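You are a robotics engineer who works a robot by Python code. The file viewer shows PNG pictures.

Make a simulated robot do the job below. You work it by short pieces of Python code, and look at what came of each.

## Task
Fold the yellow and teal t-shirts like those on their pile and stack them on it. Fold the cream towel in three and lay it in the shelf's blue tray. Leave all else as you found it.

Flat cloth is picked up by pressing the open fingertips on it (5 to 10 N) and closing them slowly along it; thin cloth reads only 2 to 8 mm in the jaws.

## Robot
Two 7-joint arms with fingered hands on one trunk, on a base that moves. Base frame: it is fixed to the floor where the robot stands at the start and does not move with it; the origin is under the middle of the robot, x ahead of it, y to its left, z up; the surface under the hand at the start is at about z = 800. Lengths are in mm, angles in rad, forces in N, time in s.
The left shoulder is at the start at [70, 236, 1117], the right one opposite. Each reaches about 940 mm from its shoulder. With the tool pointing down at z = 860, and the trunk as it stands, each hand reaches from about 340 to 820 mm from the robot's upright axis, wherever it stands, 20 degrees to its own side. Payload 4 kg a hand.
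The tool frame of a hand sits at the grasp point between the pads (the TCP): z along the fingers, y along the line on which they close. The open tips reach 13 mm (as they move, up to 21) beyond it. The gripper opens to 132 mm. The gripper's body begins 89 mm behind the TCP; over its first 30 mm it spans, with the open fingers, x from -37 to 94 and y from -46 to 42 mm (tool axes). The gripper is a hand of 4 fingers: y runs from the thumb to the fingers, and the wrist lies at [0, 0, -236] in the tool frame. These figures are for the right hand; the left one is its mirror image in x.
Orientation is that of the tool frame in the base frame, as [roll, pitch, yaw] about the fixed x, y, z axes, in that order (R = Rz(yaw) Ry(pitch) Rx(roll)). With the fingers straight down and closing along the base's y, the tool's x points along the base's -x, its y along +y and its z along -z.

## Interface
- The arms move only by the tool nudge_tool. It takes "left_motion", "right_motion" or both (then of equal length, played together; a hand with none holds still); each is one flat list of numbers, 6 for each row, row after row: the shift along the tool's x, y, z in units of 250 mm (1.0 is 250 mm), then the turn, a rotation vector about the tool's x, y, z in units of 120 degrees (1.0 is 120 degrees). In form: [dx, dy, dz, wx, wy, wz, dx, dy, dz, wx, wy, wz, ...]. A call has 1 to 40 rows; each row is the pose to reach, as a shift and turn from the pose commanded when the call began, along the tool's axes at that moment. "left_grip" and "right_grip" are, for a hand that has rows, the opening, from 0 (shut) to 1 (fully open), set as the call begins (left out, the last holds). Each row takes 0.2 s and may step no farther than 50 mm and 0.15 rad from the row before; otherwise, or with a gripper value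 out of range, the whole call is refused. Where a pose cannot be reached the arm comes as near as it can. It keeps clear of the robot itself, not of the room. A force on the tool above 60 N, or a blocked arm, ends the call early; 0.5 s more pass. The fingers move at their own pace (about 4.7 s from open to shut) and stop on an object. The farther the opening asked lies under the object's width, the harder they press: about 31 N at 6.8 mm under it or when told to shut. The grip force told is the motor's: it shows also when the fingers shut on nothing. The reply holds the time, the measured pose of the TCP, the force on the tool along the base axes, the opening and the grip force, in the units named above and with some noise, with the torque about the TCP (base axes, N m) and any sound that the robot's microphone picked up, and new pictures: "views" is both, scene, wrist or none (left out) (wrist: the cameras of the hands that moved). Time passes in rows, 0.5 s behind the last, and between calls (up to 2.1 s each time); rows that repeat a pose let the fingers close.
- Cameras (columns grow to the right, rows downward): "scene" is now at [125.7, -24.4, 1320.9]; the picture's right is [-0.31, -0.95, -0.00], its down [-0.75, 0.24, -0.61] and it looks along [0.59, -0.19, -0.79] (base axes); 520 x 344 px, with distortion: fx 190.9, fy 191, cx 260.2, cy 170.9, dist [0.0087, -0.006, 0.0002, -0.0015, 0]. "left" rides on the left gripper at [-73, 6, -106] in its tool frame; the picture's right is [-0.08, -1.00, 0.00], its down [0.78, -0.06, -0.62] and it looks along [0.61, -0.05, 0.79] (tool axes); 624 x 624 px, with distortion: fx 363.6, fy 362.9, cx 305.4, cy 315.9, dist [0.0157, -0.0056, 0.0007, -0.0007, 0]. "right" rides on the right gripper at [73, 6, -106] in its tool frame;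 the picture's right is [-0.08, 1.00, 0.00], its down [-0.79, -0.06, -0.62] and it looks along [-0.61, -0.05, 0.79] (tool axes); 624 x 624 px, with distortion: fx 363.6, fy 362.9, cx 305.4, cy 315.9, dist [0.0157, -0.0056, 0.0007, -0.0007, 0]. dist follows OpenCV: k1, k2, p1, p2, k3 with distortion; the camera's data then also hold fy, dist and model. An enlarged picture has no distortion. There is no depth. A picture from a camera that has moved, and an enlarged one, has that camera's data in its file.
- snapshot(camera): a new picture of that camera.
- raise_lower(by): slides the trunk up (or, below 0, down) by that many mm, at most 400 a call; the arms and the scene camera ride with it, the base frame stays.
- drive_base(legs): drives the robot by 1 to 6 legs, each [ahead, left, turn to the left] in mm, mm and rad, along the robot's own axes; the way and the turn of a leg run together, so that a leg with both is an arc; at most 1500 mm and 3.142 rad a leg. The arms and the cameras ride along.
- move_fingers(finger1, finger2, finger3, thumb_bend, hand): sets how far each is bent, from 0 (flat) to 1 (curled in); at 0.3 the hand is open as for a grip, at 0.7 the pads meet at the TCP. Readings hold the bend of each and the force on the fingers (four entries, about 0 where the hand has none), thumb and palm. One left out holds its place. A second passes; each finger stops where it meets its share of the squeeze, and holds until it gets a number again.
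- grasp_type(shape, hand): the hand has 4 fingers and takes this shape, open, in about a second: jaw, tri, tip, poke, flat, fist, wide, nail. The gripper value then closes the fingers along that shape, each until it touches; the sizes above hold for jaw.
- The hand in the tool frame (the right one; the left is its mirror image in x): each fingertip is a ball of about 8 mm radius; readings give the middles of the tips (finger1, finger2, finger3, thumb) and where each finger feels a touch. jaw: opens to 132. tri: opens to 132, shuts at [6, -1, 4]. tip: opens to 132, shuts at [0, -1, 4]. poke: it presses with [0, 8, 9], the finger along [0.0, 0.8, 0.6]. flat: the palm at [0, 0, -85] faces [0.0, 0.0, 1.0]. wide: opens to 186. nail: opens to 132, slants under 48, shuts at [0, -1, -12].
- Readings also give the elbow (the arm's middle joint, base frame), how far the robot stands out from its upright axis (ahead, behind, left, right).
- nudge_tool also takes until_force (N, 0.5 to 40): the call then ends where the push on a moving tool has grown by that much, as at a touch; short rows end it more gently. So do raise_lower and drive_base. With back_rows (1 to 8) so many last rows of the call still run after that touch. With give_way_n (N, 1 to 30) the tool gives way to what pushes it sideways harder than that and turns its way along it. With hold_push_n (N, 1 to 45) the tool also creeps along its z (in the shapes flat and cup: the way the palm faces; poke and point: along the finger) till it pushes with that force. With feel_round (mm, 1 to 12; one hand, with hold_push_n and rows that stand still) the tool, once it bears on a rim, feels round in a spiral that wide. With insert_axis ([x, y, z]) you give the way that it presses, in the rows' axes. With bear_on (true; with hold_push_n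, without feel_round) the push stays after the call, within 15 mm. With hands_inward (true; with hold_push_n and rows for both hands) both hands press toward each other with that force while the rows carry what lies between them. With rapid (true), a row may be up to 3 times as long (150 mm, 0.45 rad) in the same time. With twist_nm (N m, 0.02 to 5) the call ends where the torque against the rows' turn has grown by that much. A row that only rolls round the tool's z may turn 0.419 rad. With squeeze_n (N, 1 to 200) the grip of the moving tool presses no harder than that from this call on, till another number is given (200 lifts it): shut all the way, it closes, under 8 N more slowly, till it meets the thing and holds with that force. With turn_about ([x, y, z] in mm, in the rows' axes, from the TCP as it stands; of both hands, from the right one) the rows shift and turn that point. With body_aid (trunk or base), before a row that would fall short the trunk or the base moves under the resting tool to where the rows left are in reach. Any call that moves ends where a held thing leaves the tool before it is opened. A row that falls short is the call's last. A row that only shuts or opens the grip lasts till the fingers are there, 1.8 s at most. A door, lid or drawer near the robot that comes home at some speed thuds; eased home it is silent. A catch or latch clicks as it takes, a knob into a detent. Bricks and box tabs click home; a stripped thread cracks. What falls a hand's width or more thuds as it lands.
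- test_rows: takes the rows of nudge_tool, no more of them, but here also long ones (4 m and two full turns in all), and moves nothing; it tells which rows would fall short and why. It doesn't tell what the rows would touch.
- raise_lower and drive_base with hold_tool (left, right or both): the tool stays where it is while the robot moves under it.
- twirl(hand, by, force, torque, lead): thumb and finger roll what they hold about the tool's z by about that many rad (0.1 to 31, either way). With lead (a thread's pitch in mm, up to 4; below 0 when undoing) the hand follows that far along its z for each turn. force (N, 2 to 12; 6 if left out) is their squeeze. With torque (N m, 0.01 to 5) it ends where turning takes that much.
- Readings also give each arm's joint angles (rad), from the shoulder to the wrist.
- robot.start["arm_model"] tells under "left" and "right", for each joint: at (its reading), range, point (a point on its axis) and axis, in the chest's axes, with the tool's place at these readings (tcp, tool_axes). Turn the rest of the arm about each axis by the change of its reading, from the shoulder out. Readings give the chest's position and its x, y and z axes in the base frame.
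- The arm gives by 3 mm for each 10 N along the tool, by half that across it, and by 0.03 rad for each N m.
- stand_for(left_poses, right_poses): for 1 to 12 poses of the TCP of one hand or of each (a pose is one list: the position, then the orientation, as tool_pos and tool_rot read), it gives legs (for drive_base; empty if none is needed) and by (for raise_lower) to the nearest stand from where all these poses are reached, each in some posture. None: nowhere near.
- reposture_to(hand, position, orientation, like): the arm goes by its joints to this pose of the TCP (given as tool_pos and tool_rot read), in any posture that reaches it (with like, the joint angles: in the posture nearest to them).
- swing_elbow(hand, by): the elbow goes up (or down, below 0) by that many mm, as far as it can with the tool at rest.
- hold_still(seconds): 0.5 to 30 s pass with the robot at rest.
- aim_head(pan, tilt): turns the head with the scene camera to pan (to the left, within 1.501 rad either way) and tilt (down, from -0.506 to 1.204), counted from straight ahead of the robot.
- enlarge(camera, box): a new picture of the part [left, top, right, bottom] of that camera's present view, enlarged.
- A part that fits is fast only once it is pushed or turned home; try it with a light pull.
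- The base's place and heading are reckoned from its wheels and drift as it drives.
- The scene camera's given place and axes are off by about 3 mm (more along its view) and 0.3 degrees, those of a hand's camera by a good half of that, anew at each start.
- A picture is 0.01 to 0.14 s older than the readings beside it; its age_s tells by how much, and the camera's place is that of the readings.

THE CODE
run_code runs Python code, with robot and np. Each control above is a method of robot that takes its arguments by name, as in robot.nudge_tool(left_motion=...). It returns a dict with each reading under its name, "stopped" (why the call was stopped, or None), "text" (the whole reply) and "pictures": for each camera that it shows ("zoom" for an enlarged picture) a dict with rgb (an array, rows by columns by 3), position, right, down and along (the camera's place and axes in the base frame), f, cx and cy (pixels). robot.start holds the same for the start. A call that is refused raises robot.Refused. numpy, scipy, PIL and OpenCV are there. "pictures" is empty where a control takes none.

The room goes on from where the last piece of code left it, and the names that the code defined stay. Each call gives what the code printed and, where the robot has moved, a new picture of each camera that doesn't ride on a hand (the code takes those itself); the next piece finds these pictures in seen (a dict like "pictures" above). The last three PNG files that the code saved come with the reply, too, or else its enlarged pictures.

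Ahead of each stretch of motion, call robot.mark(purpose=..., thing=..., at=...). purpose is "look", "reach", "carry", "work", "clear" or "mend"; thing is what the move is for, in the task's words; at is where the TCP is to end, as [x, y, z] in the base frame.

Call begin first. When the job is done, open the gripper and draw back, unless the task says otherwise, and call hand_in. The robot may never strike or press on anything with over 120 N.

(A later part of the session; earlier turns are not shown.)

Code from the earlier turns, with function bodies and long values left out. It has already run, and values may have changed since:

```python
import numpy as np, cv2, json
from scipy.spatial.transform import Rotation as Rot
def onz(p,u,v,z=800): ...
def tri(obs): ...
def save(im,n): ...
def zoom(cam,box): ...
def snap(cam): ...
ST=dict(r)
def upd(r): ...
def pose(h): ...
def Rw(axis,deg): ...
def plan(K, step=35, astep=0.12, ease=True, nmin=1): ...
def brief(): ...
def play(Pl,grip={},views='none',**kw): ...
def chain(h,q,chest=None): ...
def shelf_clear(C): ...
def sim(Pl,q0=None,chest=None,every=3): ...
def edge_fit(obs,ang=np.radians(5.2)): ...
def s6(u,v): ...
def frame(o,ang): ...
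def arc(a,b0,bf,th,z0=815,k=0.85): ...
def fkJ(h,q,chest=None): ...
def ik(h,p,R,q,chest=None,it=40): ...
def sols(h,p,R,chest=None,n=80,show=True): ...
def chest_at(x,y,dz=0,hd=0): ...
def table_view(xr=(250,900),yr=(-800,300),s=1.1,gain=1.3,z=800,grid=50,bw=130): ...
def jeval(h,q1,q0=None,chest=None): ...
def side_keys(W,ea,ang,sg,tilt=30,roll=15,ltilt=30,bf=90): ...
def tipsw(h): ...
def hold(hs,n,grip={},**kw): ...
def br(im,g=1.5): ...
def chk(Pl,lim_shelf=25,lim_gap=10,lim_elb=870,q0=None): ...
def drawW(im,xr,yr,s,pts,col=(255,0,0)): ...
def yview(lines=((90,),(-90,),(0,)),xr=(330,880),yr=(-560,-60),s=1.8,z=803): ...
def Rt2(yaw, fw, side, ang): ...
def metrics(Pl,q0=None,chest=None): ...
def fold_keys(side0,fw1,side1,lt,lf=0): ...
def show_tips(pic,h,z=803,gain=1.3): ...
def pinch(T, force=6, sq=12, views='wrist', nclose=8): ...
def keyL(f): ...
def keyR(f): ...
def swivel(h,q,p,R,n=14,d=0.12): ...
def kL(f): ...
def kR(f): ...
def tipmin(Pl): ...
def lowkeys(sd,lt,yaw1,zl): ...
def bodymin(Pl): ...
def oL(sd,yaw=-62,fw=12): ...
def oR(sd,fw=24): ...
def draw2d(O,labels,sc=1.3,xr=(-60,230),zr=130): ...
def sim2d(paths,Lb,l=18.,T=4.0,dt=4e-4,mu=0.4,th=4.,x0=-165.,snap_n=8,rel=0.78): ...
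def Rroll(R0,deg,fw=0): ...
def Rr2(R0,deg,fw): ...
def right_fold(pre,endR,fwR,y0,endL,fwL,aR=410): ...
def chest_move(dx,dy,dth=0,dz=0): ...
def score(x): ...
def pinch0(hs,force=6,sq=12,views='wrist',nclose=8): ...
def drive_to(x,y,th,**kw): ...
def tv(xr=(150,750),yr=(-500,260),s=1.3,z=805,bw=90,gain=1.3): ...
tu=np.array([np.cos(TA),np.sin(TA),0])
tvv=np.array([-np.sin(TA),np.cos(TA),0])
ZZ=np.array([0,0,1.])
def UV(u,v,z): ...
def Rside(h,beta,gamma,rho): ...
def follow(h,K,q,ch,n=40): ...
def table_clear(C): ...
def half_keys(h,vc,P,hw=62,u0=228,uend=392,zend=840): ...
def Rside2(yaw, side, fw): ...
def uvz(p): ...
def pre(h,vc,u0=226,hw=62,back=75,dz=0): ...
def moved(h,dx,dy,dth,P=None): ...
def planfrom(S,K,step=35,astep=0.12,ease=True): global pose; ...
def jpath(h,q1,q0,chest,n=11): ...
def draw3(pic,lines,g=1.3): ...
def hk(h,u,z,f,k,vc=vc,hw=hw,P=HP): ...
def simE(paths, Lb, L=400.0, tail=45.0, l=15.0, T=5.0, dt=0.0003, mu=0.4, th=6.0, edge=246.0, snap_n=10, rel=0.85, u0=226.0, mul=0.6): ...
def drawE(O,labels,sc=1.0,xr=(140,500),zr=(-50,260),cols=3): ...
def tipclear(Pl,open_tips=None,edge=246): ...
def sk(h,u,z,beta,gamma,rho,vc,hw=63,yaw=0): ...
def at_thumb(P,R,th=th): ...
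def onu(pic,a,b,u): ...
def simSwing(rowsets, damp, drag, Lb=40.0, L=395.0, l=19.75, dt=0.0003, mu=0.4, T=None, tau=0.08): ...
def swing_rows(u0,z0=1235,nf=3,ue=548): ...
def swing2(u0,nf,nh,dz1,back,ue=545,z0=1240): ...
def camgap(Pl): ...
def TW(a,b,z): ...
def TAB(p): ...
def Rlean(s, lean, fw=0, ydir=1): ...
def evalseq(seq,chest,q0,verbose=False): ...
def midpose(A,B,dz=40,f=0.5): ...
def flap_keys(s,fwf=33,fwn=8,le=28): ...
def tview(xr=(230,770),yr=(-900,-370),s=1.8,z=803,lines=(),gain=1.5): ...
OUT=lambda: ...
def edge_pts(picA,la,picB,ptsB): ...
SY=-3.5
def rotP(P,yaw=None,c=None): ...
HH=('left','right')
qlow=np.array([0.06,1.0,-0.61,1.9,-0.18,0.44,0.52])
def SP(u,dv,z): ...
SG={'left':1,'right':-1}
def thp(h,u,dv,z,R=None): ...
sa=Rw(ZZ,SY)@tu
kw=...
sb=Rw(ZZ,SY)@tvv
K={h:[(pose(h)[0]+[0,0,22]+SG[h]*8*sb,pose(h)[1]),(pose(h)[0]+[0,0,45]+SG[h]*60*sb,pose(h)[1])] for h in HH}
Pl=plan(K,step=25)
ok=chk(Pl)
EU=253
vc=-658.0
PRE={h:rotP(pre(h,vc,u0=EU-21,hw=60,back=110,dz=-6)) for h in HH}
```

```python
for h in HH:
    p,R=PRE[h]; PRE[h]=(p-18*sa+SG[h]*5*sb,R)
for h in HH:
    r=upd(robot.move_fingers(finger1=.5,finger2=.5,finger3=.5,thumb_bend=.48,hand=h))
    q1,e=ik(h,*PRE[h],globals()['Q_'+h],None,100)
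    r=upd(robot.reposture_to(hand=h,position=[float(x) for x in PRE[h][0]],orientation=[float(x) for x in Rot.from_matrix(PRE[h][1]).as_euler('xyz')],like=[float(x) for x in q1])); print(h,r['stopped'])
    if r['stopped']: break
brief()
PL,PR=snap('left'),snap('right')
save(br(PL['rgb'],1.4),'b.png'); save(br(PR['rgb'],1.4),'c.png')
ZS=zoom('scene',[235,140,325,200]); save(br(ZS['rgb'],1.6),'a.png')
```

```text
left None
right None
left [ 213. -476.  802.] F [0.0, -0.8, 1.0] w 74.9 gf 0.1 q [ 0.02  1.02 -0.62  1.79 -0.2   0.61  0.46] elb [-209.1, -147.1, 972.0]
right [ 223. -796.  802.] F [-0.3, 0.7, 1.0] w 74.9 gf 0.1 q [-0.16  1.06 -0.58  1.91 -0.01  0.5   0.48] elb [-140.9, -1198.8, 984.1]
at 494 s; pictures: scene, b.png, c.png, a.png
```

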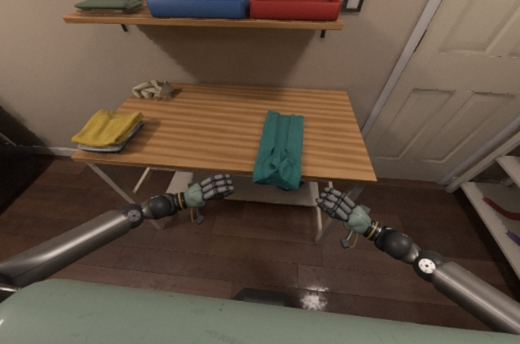

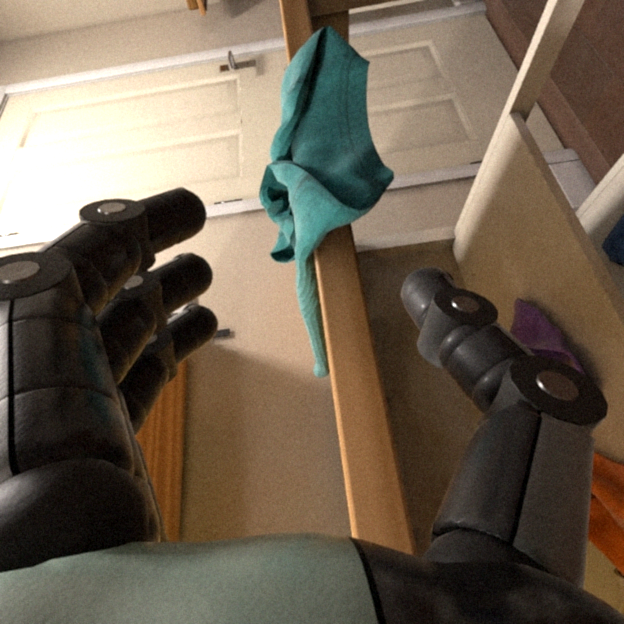

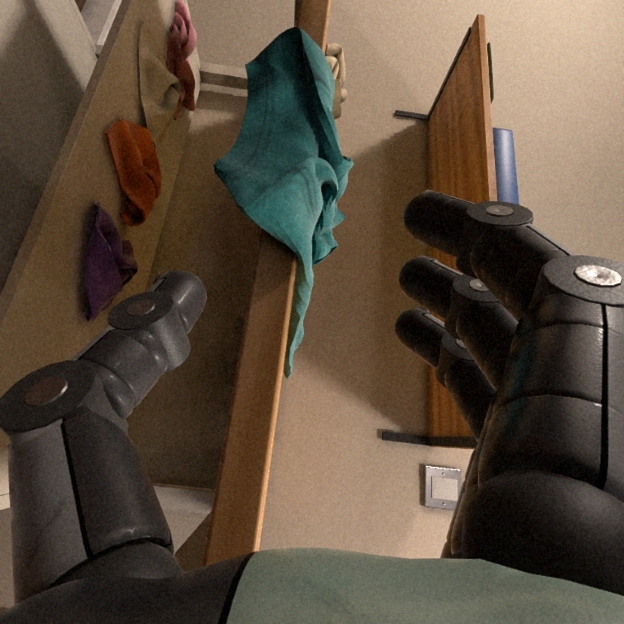

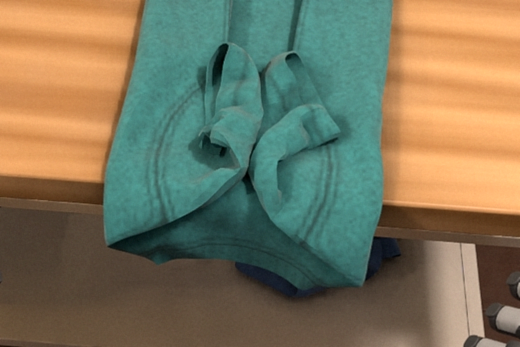

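```python
for n,obs in dict(lsh=[(PR,298,28),(ZS,106,245)],lcol=[(PL,393,177),(PR,246,65),(ZS,160,263)],rcol=[(PL,368,63),(PR,216,165),(ZS,303,289)],rsh=[(PL,325,28),(ZS,363,287)]).items():
    X,e=tri(obs); print(n,uvz(X),np.round(e,1))
GR={h:rotP(hk(h,EU-21,793,0,0,vc=vc,hw=60)) for h in HH}
for h,P,n in(('left',PL,'b.png'),('right',PR,'c.png')):
    T=np.array(ST[h+'_fingertips'])@GR[h][1].T+GR[h][0]; print(h,uvz(GR[h][0]),[uvz(t) for t in T])
    L=[([UV(EU,-1000,800),UV(EU,-300,800)],(255,0,0)),([GR[h][0]],(255,255,0))]+[([t],(0,0,255)) for t in T]
    save(draw3(P,L,1.4),n)
```

```text
lsh [ 221.  -572.6  775.3] [0.3 0.3]
lcol [ 232.6 -605.7  740.9] [1.1 2.  2.3]
rcol [ 222.  -705.7  739.7] [0.6 1.1 1.5]
rsh [ 212.6 -742.2  765.8] [0.4 0.4]
left [ 235.7 -596.8  793. ] [array([ 211.9, -617.4,  827.9]), array([ 231.3, -607.2,  833.3]), array([ 251.5, -597. ,  837. ]), array([ 245. , -594. ,  747.9])]
right [ 228.4 -716.6  793. ] [array([ 206.7, -693.8,  828.7]), array([ 225.2, -706. ,  833.7]), array([ 243.6, -718.6,  837.8]), array([ 237.7, -720.7,  747.3])]
at 494 s; pictures: b.png, c.png
```

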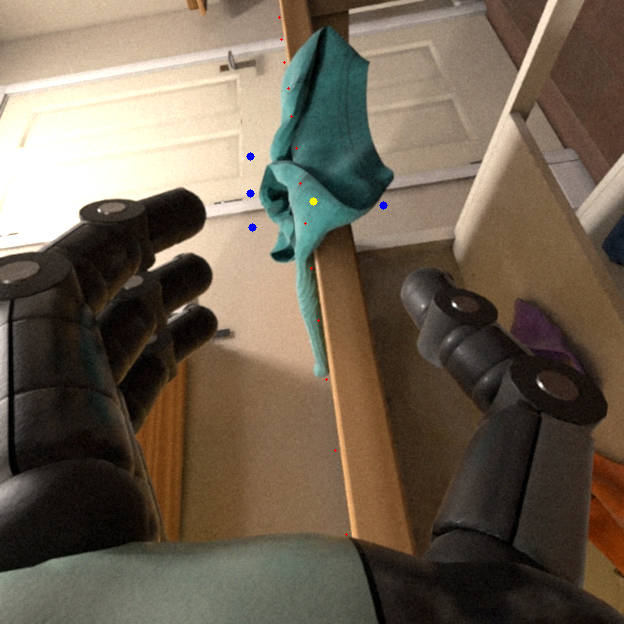

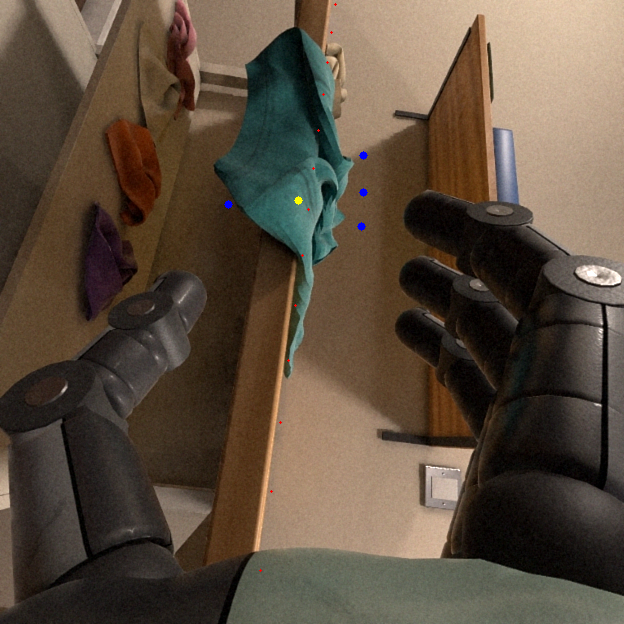

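```python
GU={'left':EU-22,'right':EU-20}
GR={h:rotP(hk(h,GU[h],793,0,0,vc=vc,hw=62)) for h in HH}
K={h:[(GR[h][0]+SG[h]*62*tvv-12*tu+[0,0,1],GR[h][1]),(GR[h][0]+SG[h]*28*tvv-2*tu,GR[h][1]),GR[h]] for h in HH}
Pl=plan(K,step=20); ok=chk(Pl); print(tipclear(Pl,edge=EU),camgap(Pl))
if ok:
    robot.mark(purpose='reach',thing='teal t-shirt, shoulders',at=[float(x) for x in GR['left'][0]])
    r=play(Pl); brief()
    for h in HH: print(h,[uvz(t) for t in tipsw(h)])
    save(br(snap('left')['rgb'],1.4),'b.png'); save(br(snap('right')['rgb'],1.4),'c.png'); save(br(zoom('scene',[220,130,340,210])['rgb'],1.6),'a.png')
```

```text
n 9 {'gap': 190, 'shelf': 508, 'elb': 913, 'err': 0} OK 
{'left': (1, 15), 'right': (6, 30)} 81
left [ 287. -571.  792.] F [0.0, -0.8, 1.2] w 74.9 gf 0.1 q [ 0.27  0.74 -0.76  1.65 -0.31  0.43  0.39] elb [-137.9, -207.0, 915.0]
right [ 293. -694.  793.] F [0.0, 0.7, 0.7] w 74.9 gf 0.0 q [ 0.15  0.77 -0.71  1.75 -0.18  0.32  0.4 ] elb [-82.1, -1125.0, 913.1]
left [array([ 210.2, -615.4,  827. ]), array([ 229.6, -605.2,  832.4]), array([ 249.8, -595. ,  836.2]), array([ 243.3, -591.7,  747.1])]
right [array([ 207.7, -695. ,  828.4]), array([ 226.2, -707.3,  833.5]), array([ 244.5, -720. ,  837.6]), array([ 238.6, -722.5,  747.2])]
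at 496 s; pictures: scene, b.png, c.png, a.png
```

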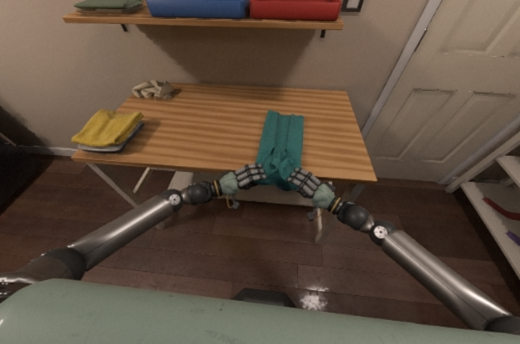

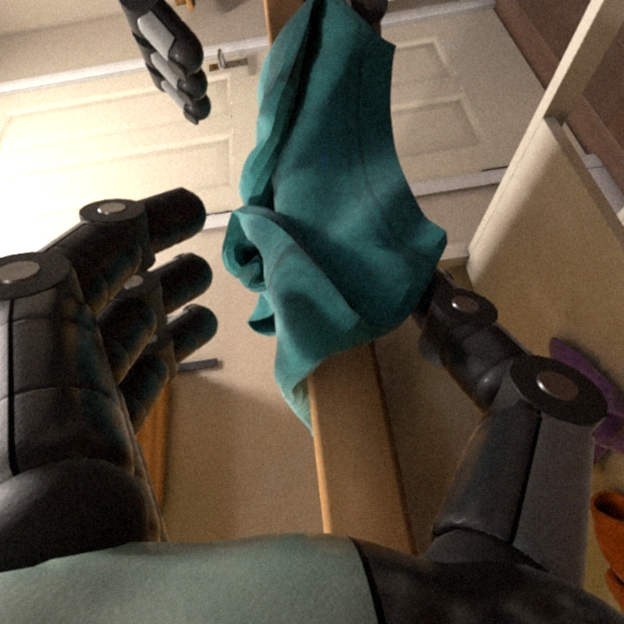

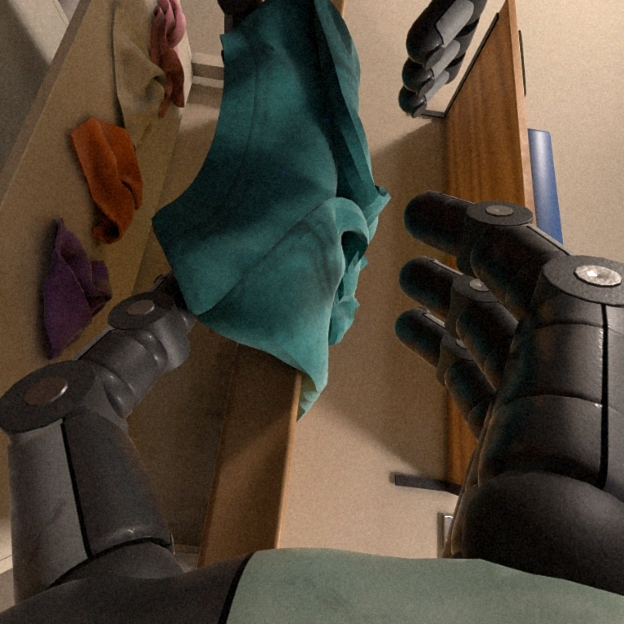

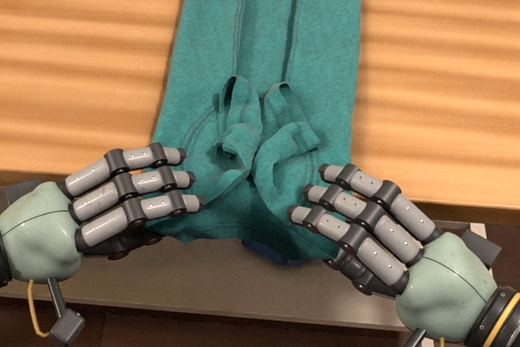

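```python
robot.mark(purpose='work',thing='teal t-shirt, fold in half',at=[float(x) for x in SP(396,62,846)])
for h in HH:
    r=upd(robot.move_fingers(finger1=.665,finger2=.78,finger3=.665,thumb_bend=.77,hand=h)); print(r['stopped'],r[h+'_bend'])
Pl=plan({h:[(GR[h][0]+[0,0,11]-2*sa,GR[h][1])] for h in HH},step=1.6)
Pl={h:Pl[h]+[Pl[h][-1]]*4 for h in HH}; print(len(Pl['left']))
r=play(Pl); brief()
for h in HH: print(h,ST[h+'_bend'],[uvz(t) for t in tipsw(h)],np.linalg.norm(tipsw(h)[1]-tipsw(h)[3]))
save(br(snap('left')['rgb'],1.4),'b.png'); save(br(snap('right')['rgb'],1.4),'c.png'); save(br(zoom('scene',[220,130,340,210])['rgb'],1.6),'a.png')
```

```text
None [0.62, 0.67, 0.62, 0.66]
None [0.6, 0.66, 0.6, 0.65]
14
left [ 286. -571.  804.] F [0.1, -0.8, 0.8] w 16.0 gf 0.1 q [ 0.27  0.76 -0.74  1.68 -0.32  0.41  0.41] elb [-139.0, -203.9, 916.9]
right [ 291. -695.  804.] F [0.2, 0.9, 0.6] w 15.6 gf 0.0 q [ 0.15  0.79 -0.7   1.78 -0.18  0.32  0.41] elb [-81.9, -1129.1, 916.0]
left [0.66, 0.68, 0.66, 0.71] [array([ 214.2, -612.6,  813.8]), array([ 231.3, -597.4,  818.3]), array([ 253.3, -591.6,  823.5]), array([ 235.1, -595.1,  799.3])] 19.513328778042975
right [0.66, 0.68, 0.66, 0.71] [array([ 208.9, -700.6,  812.1]), array([ 225.7, -715.6,  816.7]), array([ 246.4, -724.1,  823.7]), array([ 228.7, -718.9,  798.8])] 18.505404615949402
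at 502 s; pictures: scene, b.png, c.png, a.png
```

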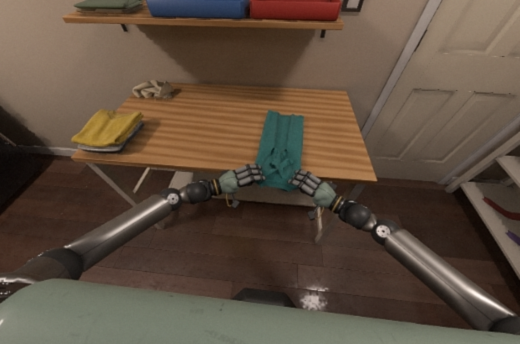

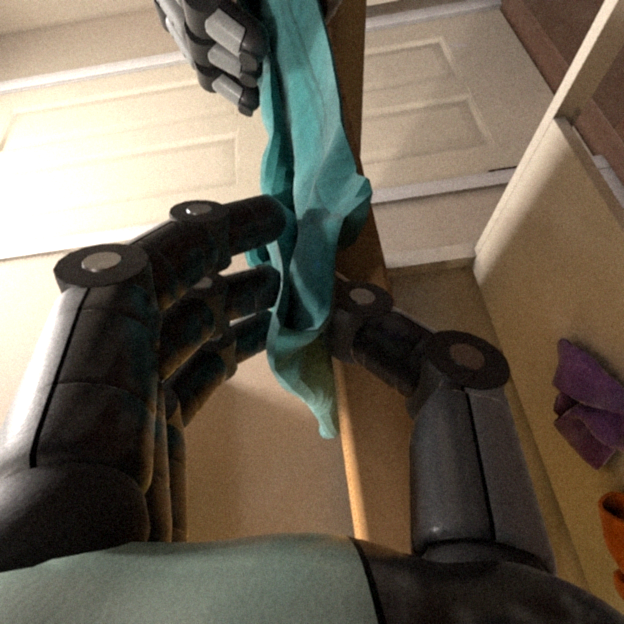

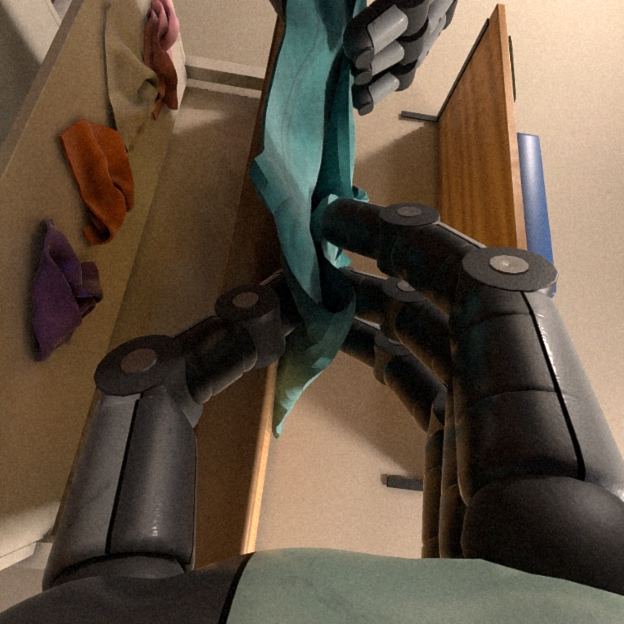

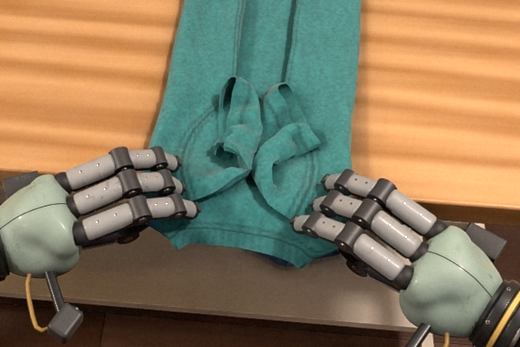

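```python
def HK(h,u,z,f,k): return rotP(hk(h,u,z,f,k,vc=vc,hw=62))
K={h:[HK(h,*k) for k in [(215,816,0,0),(207,870,.1,.2),(197,945,.25,.36),(186,1000,.4,.48)]] for h in HH}
Pl=plan(K,step=28,astep=0.11); ok=chk(Pl); print(tipclear(Pl,edge=EU),camgap(Pl))
if ok:
    r=play(Pl); brief()
    for h in HH: print(h,ST[h+'_bend'])
    save(br(snap('left')['rgb'],1.4),'b.png'); save(br(snap('right')['rgb'],1.4),'c.png'); ZS=zoom('scene',[200,70,380,190]); save(br(ZS['rgb'],1.6),'a.png')
```

```text
n 15 {'gap': 190, 'shelf': 431, 'elb': 919, 'err': 0} OK 
{'left': (21, 27), 'right': (26, 43)} 88
left [ 243. -572. 1000.] F [0.0, -0.6, 0.6] w 16.0 gf 0.0 q [ 0.45  0.92 -0.4   2.19 -0.8   0.1   2.2 ] elb [-115.0, -156.2, 983.1]
right [ 247. -697. 1000.] F [0.1, 0.8, 0.4] w 15.2 gf 0.0 q [ 0.33  0.98 -0.35  2.31 -0.68 -0.03  2.26] elb [-46.8, -1176.9, 987.0]
left [0.66, 0.68, 0.66, 0.72]
right [0.66, 0.68, 0.66, 0.72]
at 506 s; pictures: scene, b.png, c.png, a.png
```

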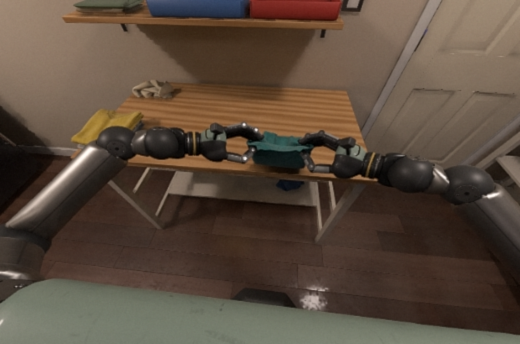

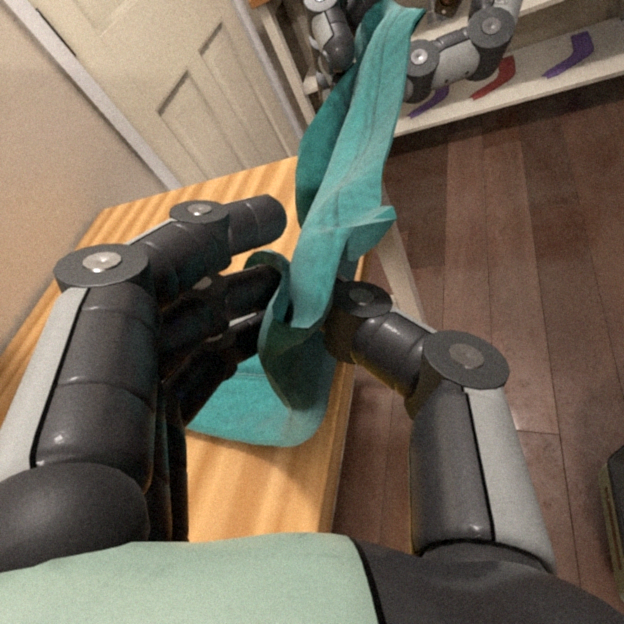

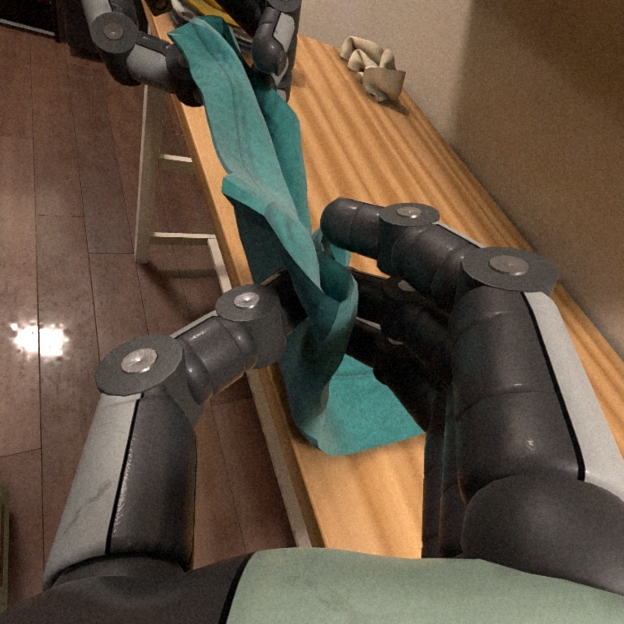

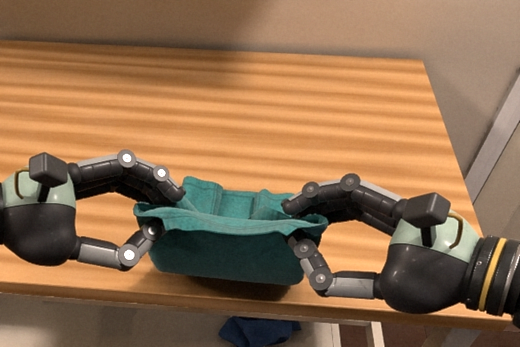

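```python
Z2=zoom('scene',[250,115,320,162]); save(br(Z2['rgb'],1.7),'a.png')
print(uvz(onz(ZS,240,191,803)),uvz(onz(ZS,200,178,818)),uvz(onz(ZS,275,193,815)))
print(uvz(onz(PL,190,432,803)),uvz(onz(snap('left'),190,432,803)),uvz(onz(snap('left'),290,445,806)),uvz(onz(snap('right'),425,434,803)),uvz(onz(snap('right'),330,455,806)))
```

```text
[ 463.5 -676.5  803. ] [ 469.6 -613.9  818. ] [ 450.7 -728.1  815. ]
[  67.7 -432.   803. ] [ 404.8 -573.6  803. ] [ 288.1 -575.   806. ] [ 398.4 -760.7  803. ] [ 284.3 -752.1  806. ]
at 506 s; pictures: a.png
```

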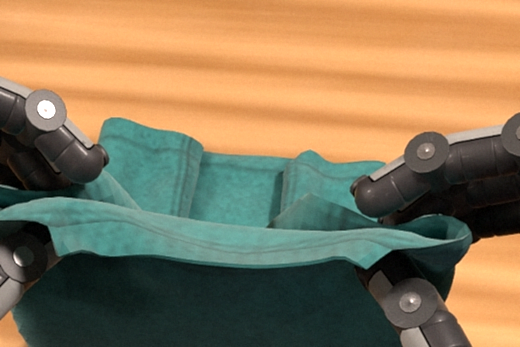

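```python
K={h:[HK(h,*k) for k in [(166,1033,.47,.54)]] for h in HH}
P1=plan(K,step=14,astep=0.11)
S={h:P1[h][-1] for h in HH}
P2=planfrom(S,{h:[HK(h,*k) for k in [(215,1002,.6,.68),(282,955,.75,.85)]] for h in HH},step=24,astep=0.11)
Pl={h:P1[h]+P2[h] for h in HH}
ok=chk(Pl); print(tipclear(Pl,edge=EU),camgap(Pl))
if ok:
    r=play(Pl); brief()
    for h in HH: print(h,ST[h+'_bend'])
    PL,PR=snap('left'),snap('right')
    save(br(PL['rgb'],1.4),'b.png'); save(br(PR['rgb'],1.4),'c.png'); ZS=zoom('scene',[225,110,345,190]); save(br(ZS['rgb'],1.6),'a.png')
```

```text
n 15 {'gap': 187, 'shelf': 344, 'elb': 932, 'err': 0} OK 
{'left': (120, 141), 'right': (120, 141)} 104
left [ 338. -570.  955.] F [-0.2, -0.8, 0.8] w 16.0 gf 0.0 q [ 0.78  0.68 -0.56  1.72 -1.12  0.11  2.97] elb [-14.9, -210.0, 987.9]
right [ 342. -694.  956.] F [0.0, 0.8, 0.4] w 15.2 gf 0.0 q [ 0.61  0.64 -0.32  1.84 -1.21 -0.05  3.01] elb [40.0, -1084.0, 951.9]
left [0.66, 0.68, 0.66, 0.72]
right [0.66, 0.68, 0.66, 0.72]
at 511 s; pictures: scene, b.png, c.png, a.png
```

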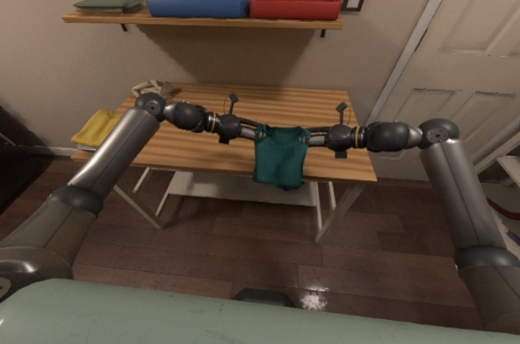

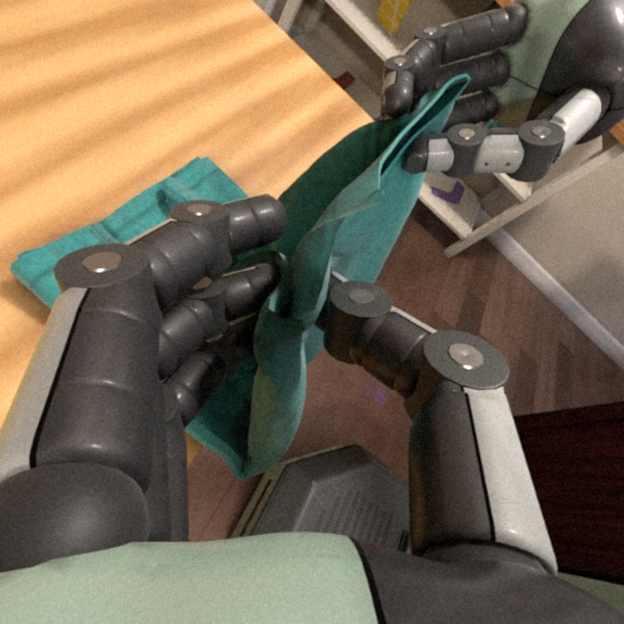

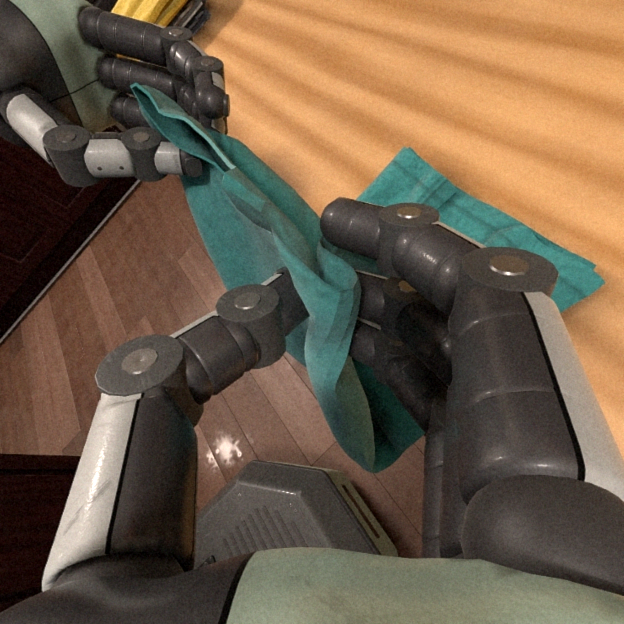

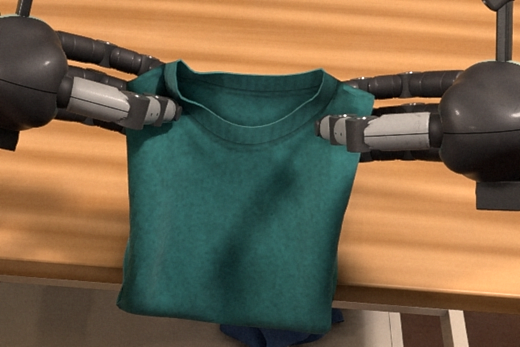

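```python
for n,obs in dict(lhem=[(PL,12,267),(PR,408,148)],rhem=[(PL,207,157),(PR,604,282)],lfold=[(PL,243,477),(ZS,118,305)],rfold=[(PR,376,471),(ZS,328,333)],lcol=[(PL,330,212),(ZS,180,60)],lsh=[(PR,133,86),(ZS,127,84)],rsh=[(PL,467,75),(ZS,374,96)]).items():
    X,e=tri(obs); print(n,uvz(X),np.round(e,1))
print(uvz(onz(PL,12,267,806)),uvz(onz(PR,408,148,806)),uvz(onz(PL,207,157,806)),uvz(onz(PR,604,282,806)))
for h in HH: print(uvz(pose(h)[0]),[uvz(t) for t in tipsw(h)])
for k in [(345,893,.92,.96),(385,846,1,1)]:
    for h in HH: p,R=HK(h,*k); print(k,h,uvz(p),[uvz(t) for t in np.array(ST[h+'_fingertips'])@R.T+p])
```

```text
lhem [ 413.3 -582.7  813.5] [1.7 1.7]
rhem [ 401.2 -759.3  803.7] [0.7 0.7]
lfold [ 219.2 -567.6  791. ] [2.1 2.1]
rfold [ 214.8 -749.   784. ] [1.3 1.3]
lcol [ 299.6 -608.4  987.4] [4.8 4.8]
lsh [ 285.8 -573.2  983.7] [4.1 4.1]
rsh [ 284.2 -751.6  985.7] [1.3 1.3]
[ 414.8 -584.4  806. ] [ 419.  -575.6  806. ] [ 399.5 -756.8  806. ] [ 400.9 -759.7  806. ]
[ 285.1 -598.5  955.2] [array([ 311. , -603.4,  964.3]), array([ 296.8, -592.9,  949. ]), array([ 285.9, -591. ,  928.5]), array([ 281.1, -601.8,  956.6])]
[ 278.1 -722.   955.5] [array([ 302.7, -721.4,  966.2]), array([ 288.3, -728.1,  949.6]), array([ 278.3, -730.2,  928.6]), array([ 274.7, -719.2,  957.2])]
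(345, 893, 0.92, 0.96) left [ 348.6 -601.7  893. ] [array([ 376.3, -604.3,  894.7]), array([ 357.7, -595. ,  884.2]), array([ 341.6, -593.9,  867.3]), array([ 345.4, -605.4,  895.3])]
(345, 893, 0.92, 0.96) right [ 341.  -725.5  893. ] [array([ 367.6, -727.6,  896.7]), array([ 348.6, -732.4,  884.6]), array([ 333.1, -732.9,  867. ]), array([ 338.5, -722.4,  895.5])]
(385, 846, 1, 1) left [ 388.5 -604.2  846. ] [array([ 416.3, -605.8,  845. ]), array([ 396.4, -597. ,  836.5]), array([ 378.7, -596.1,  821.3]), array([ 385.7, -608. ,  848.5])]
(385, 846, 1, 1) right [ 381.  -727.9  846. ] [array([ 407.6, -731. ,  847. ]), array([ 387.4, -735.2,  837. ]), array([ 370.3, -735.2,  821. ]), array([ 378.8, -724.8,  848.7])]
at 511 s; pictures: none, as the robot has not moved
```

```python
K={h:[HK(h,*k) for k in [(340,895,.92,.96),(379,847,1,1)]] for h in HH}
Pl=plan(K,step=20,astep=0.11); ok=chk(Pl); print(tipmin(Pl),bodymin(Pl),camgap(Pl))
if ok:
    r=play(Pl); brief()
    PL,PR=snap('left'),snap('right')
    save(br(PL['rgb'],1.4),'b.png'); save(br(PR['rgb'],1.4),'c.png'); ZS=zoom('scene',[225,115,345,195]); save(br(ZS['rgb'],1.6),'a.png')
```

```text
n 10 {'gap': 179, 'shelf': 276, 'elb': 942, 'err': 0} OK 
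{'left': 814, 'right': 814} {'left': 828, 'right': 828} 117
left [ 437. -567.  847.] F [-0.3, -0.8, 0.8] w 15.6 gf 0.1 q [ 1.04  0.41 -0.79  0.95 -1.2   0.17  2.89] elb [70.3, -289.0, 1021.0]
right [ 440. -690.  847.] F [-0.3, 0.7, 0.6] w 15.2 gf 0.1 q [ 0.81  0.41 -0.4   1.15 -1.3  -0.12  2.92] elb [98.9, -1007.0, 966.1]
at 514 s; pictures: scene, b.png, c.png, a.png
```

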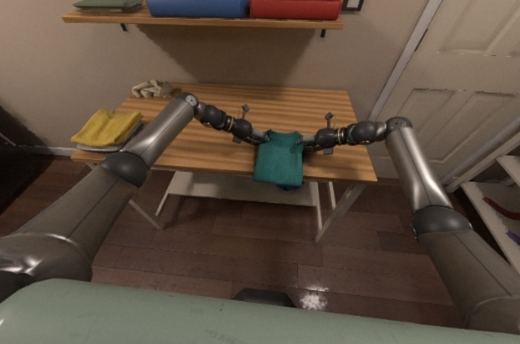

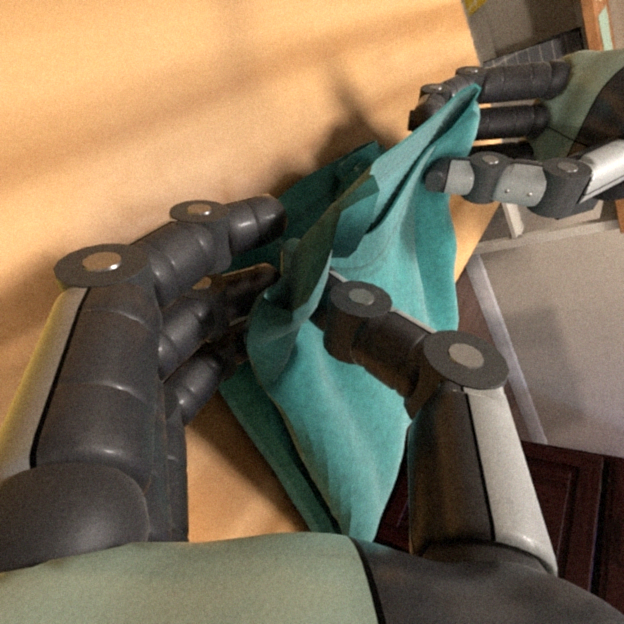

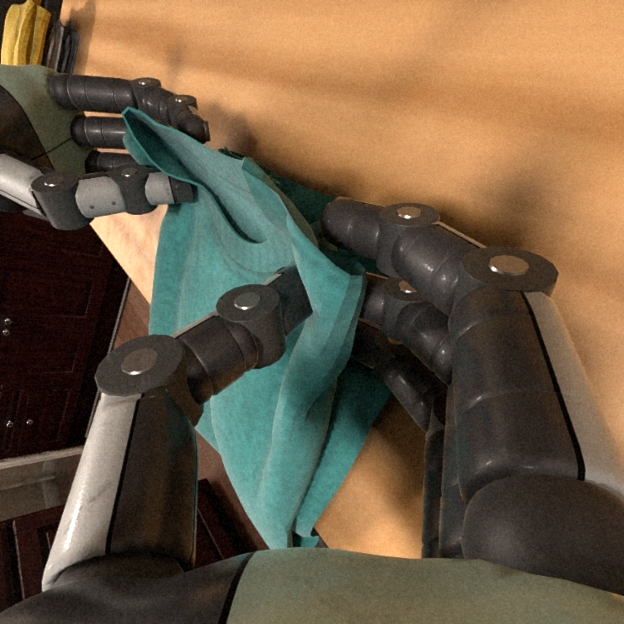

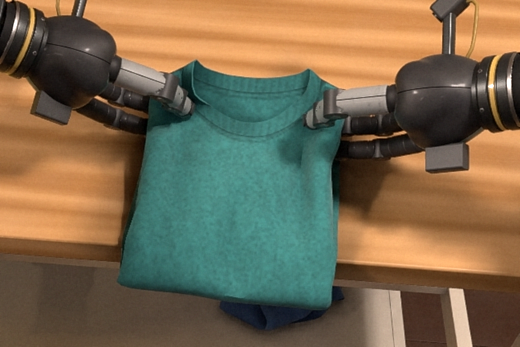

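```python
def HKw(h,u,z,f,k,hw): return rotP(hk(h,u,z,f,k,vc=vc,hw=hw))
robot.mark(purpose='clear',thing='teal t-shirt',at=[float(x) for x in HKw('left',372,880,1,1,148)[0]])
for h in HH:
    r=upd(robot.move_fingers(finger1=.655,finger2=.655,finger3=.655,thumb_bend=.48,hand=h)); print(r['stopped'],r[h+'_bend'])
K={h:[HKw(h,378,849,1,1,85),HKw(h,376,856,1,1,122),HKw(h,370,878,1,.98,148)] for h in HH}
Pl=plan(K,step=16,astep=0.11); ok=chk(Pl); print(tipmin(Pl),bodymin(Pl),camgap(Pl)); print([ST[h+'_bend'] for h in HH])
save(br(snap('left')['rgb'],1.4),'b.png'); save(br(snap('right')['rgb'],1.4),'c.png')
```

```text
None [0.65, 0.65, 0.65, 0.58]
None [0.65, 0.65, 0.65, 0.57]
n 9 {'gap': 192, 'shelf': 268, 'elb': 969, 'err': 0} OK 
{'left': 813, 'right': 815} {'left': 828, 'right': 828} 84
[[0.65, 0.65, 0.65, 0.48], [0.65, 0.65, 0.65, 0.57]]
at 517 s; pictures: scene, b.png, c.png
```

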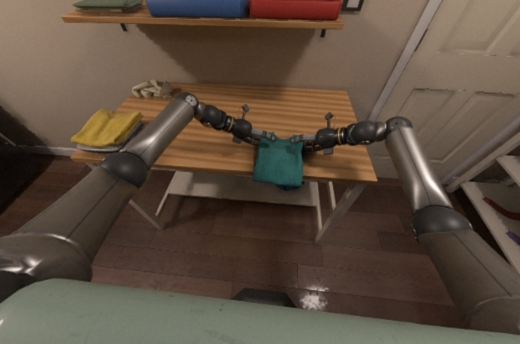

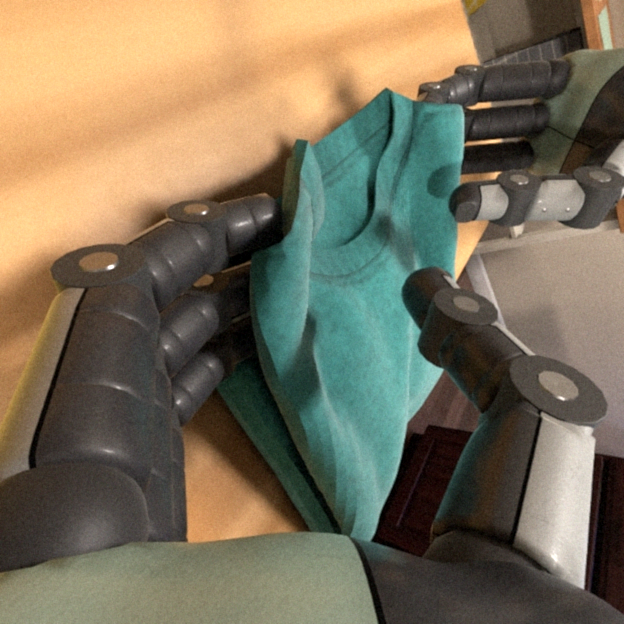

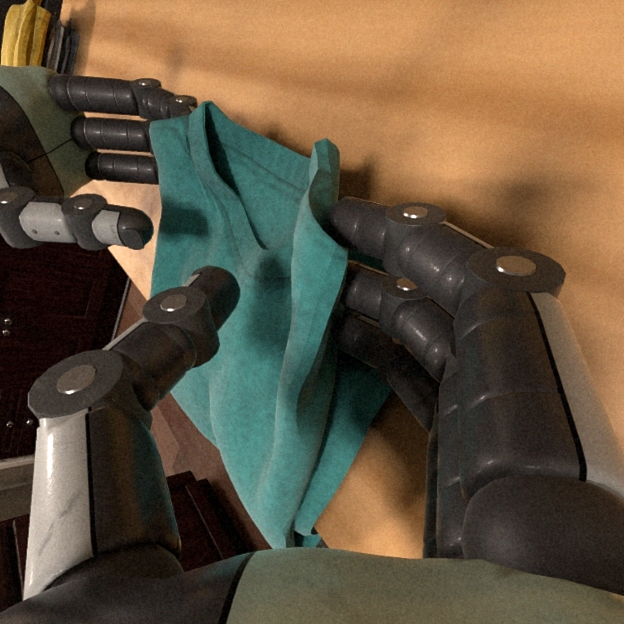

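```python
if ok:
    r=play(Pl); brief()
    PL,PR=snap('left'),snap('right')
    save(br(PL['rgb'],1.4),'b.png'); save(br(PR['rgb'],1.4),'c.png'); ZS=zoom('scene',[225,115,345,195]); save(br(ZS['rgb'],1.6),'a.png')
```

```text
left [ 425. -480.  878.] F [-0.1, -0.8, 0.7] w 51.1 gf 0.0 q [ 1.08  0.55 -0.76  0.94 -1.32  0.27  2.79] elb [55.1, -246.0, 1044.9]
right [ 433. -777.  878.] F [0.0, 0.5, 0.4] w 51.1 gf 0.0 q [ 0.88  0.65 -0.53  1.22 -1.31  0.12  2.94] elb [88.8, -1078.0, 1006.9]
at 520 s; pictures: scene, b.png, c.png, a.png
```

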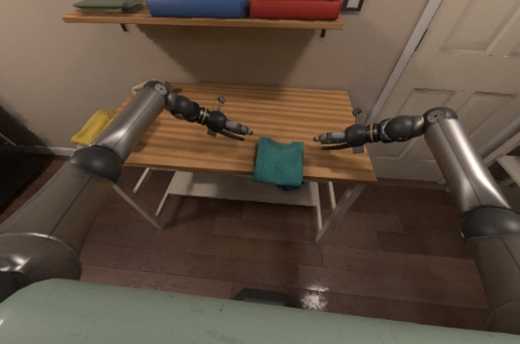

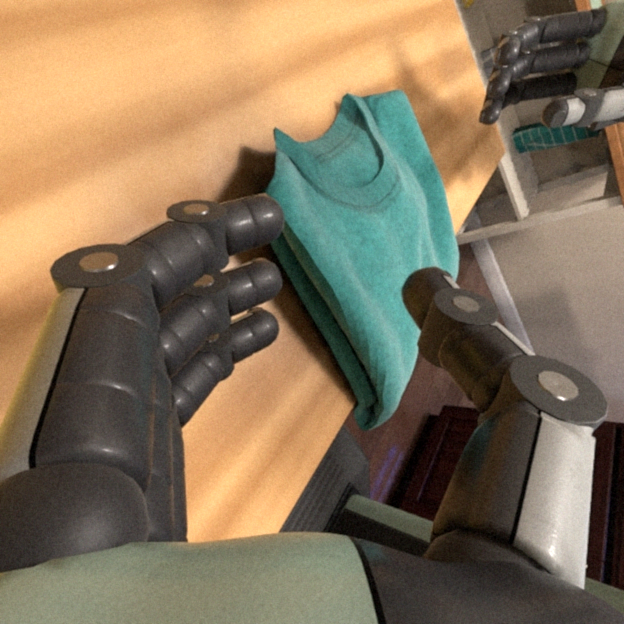

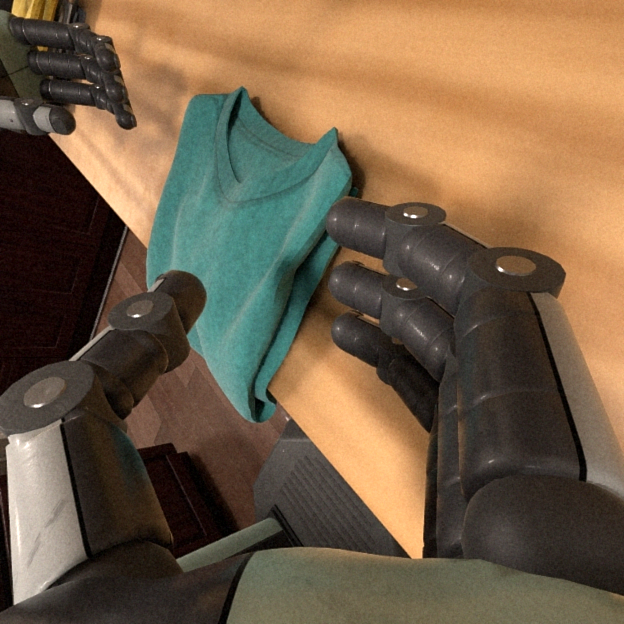

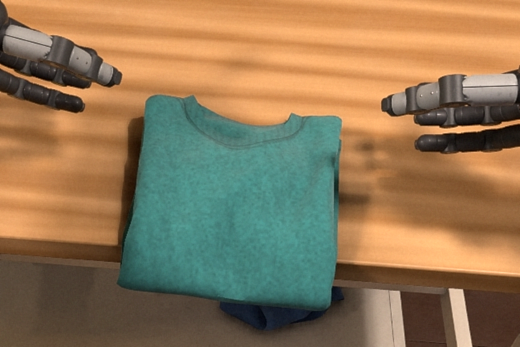

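```python
for n,obs in dict(lcol=[(PL,276,128),(PR,243,87),(ZS,193,96)],rcol=[(PL,346,94),(PR,336,128),(ZS,292,113)],lsh=[(PR,196,96),(ZS,149,97)],rsh=[(PL,401,90),(ZS,340,117)],lfold=[(PL,364,429),(ZS,119,283)],rfold=[(PR,256,421),(ZS,329,305)]).items():
    X,e=tri(obs); print(n,uvz(X),np.round(e,1))
ZP=zoom('scene',[62,98,158,162]); save(br(ZP['rgb'],1.7),'a.png')
```

```text
lcol [ 434.3 -616.4  815.7] [1.7 1.8 2.5]
rcol [ 431.4 -714.4  805. ] [2.9 1.6 3.3]
lsh [ 414.  -576.5  828.8] [2.2 2.2]
rsh [ 413.  -759.7  821.1] [2.4 2.4]
lfold [ 223.9 -567.6  784.9] [2.4 2.4]
rfold [ 222.5 -750.5  783.5] [1. 1.]
at 520 s; pictures: a.png
```

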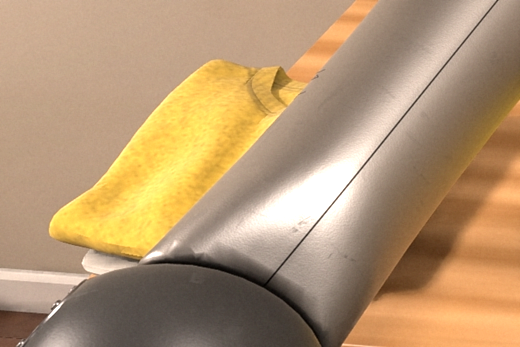

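```python
vc=-659.0; SC=UV(EU,vc,0); SY=-2.7; sa=Rw(ZZ,SY)@tu; sb=Rw(ZZ,SY)@tvv
OPEN=np.array([[23,40,5],[0,40,5],[-23,40,5],[0,-47,3]])
K={h:[HKw(h,310,903,.72,.72,160),HKw(h,232,885,.38,.38,162),HKw(h,200,830,.1,.08,152),HKw(h,208,796,0,0,132)] for h in HH}
Pl=plan(K,step=35,astep=0.13); ok=chk(Pl); print(tipclear(Pl,OPEN,edge=EU),camgap(Pl))
if ok and min(min(v) for v in tipclear(Pl,OPEN,edge=EU).values())>12:
    robot.mark(purpose='reach',thing='teal t-shirt, fold end',at=[float(x) for x in SP(233,62,793)])
    for h in HH: r=upd(robot.move_fingers(finger1=.5,finger2=.5,finger3=.5,thumb_bend=.48,hand=h))
    r=play(Pl); brief()
    PL,PR=snap('left'),snap('right')
    save(br(PL['rgb'],1.4),'b.png'); save(br(PR['rgb'],1.4),'c.png'); ZP=zoom('scene',[62,98,158,162]); save(br(ZP['rgb'],1.7),'a.png')
```

```text
n 22 {'gap': 329, 'shelf': 276, 'elb': 936, 'err': 0} OK 
{'left': (22, 37), 'right': (35, 57)} 227
left [ 260. -502.  796.] F [0.0, -0.8, 1.0] w 74.5 gf 0.1 q [ 0.22  0.93 -0.77  1.7  -0.2   0.55  0.48] elb [-167.0, -164.1, 953.0]
right [ 272. -766.  796.] F [0.2, 0.7, 0.8] w 74.9 gf 0.1 q [-0.03  0.88 -0.5   1.79 -0.26  0.46  0.4 ] elb [-121.0, -1159.1, 933.0]
at 528 s; pictures: scene, b.png, c.png, a.png
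```

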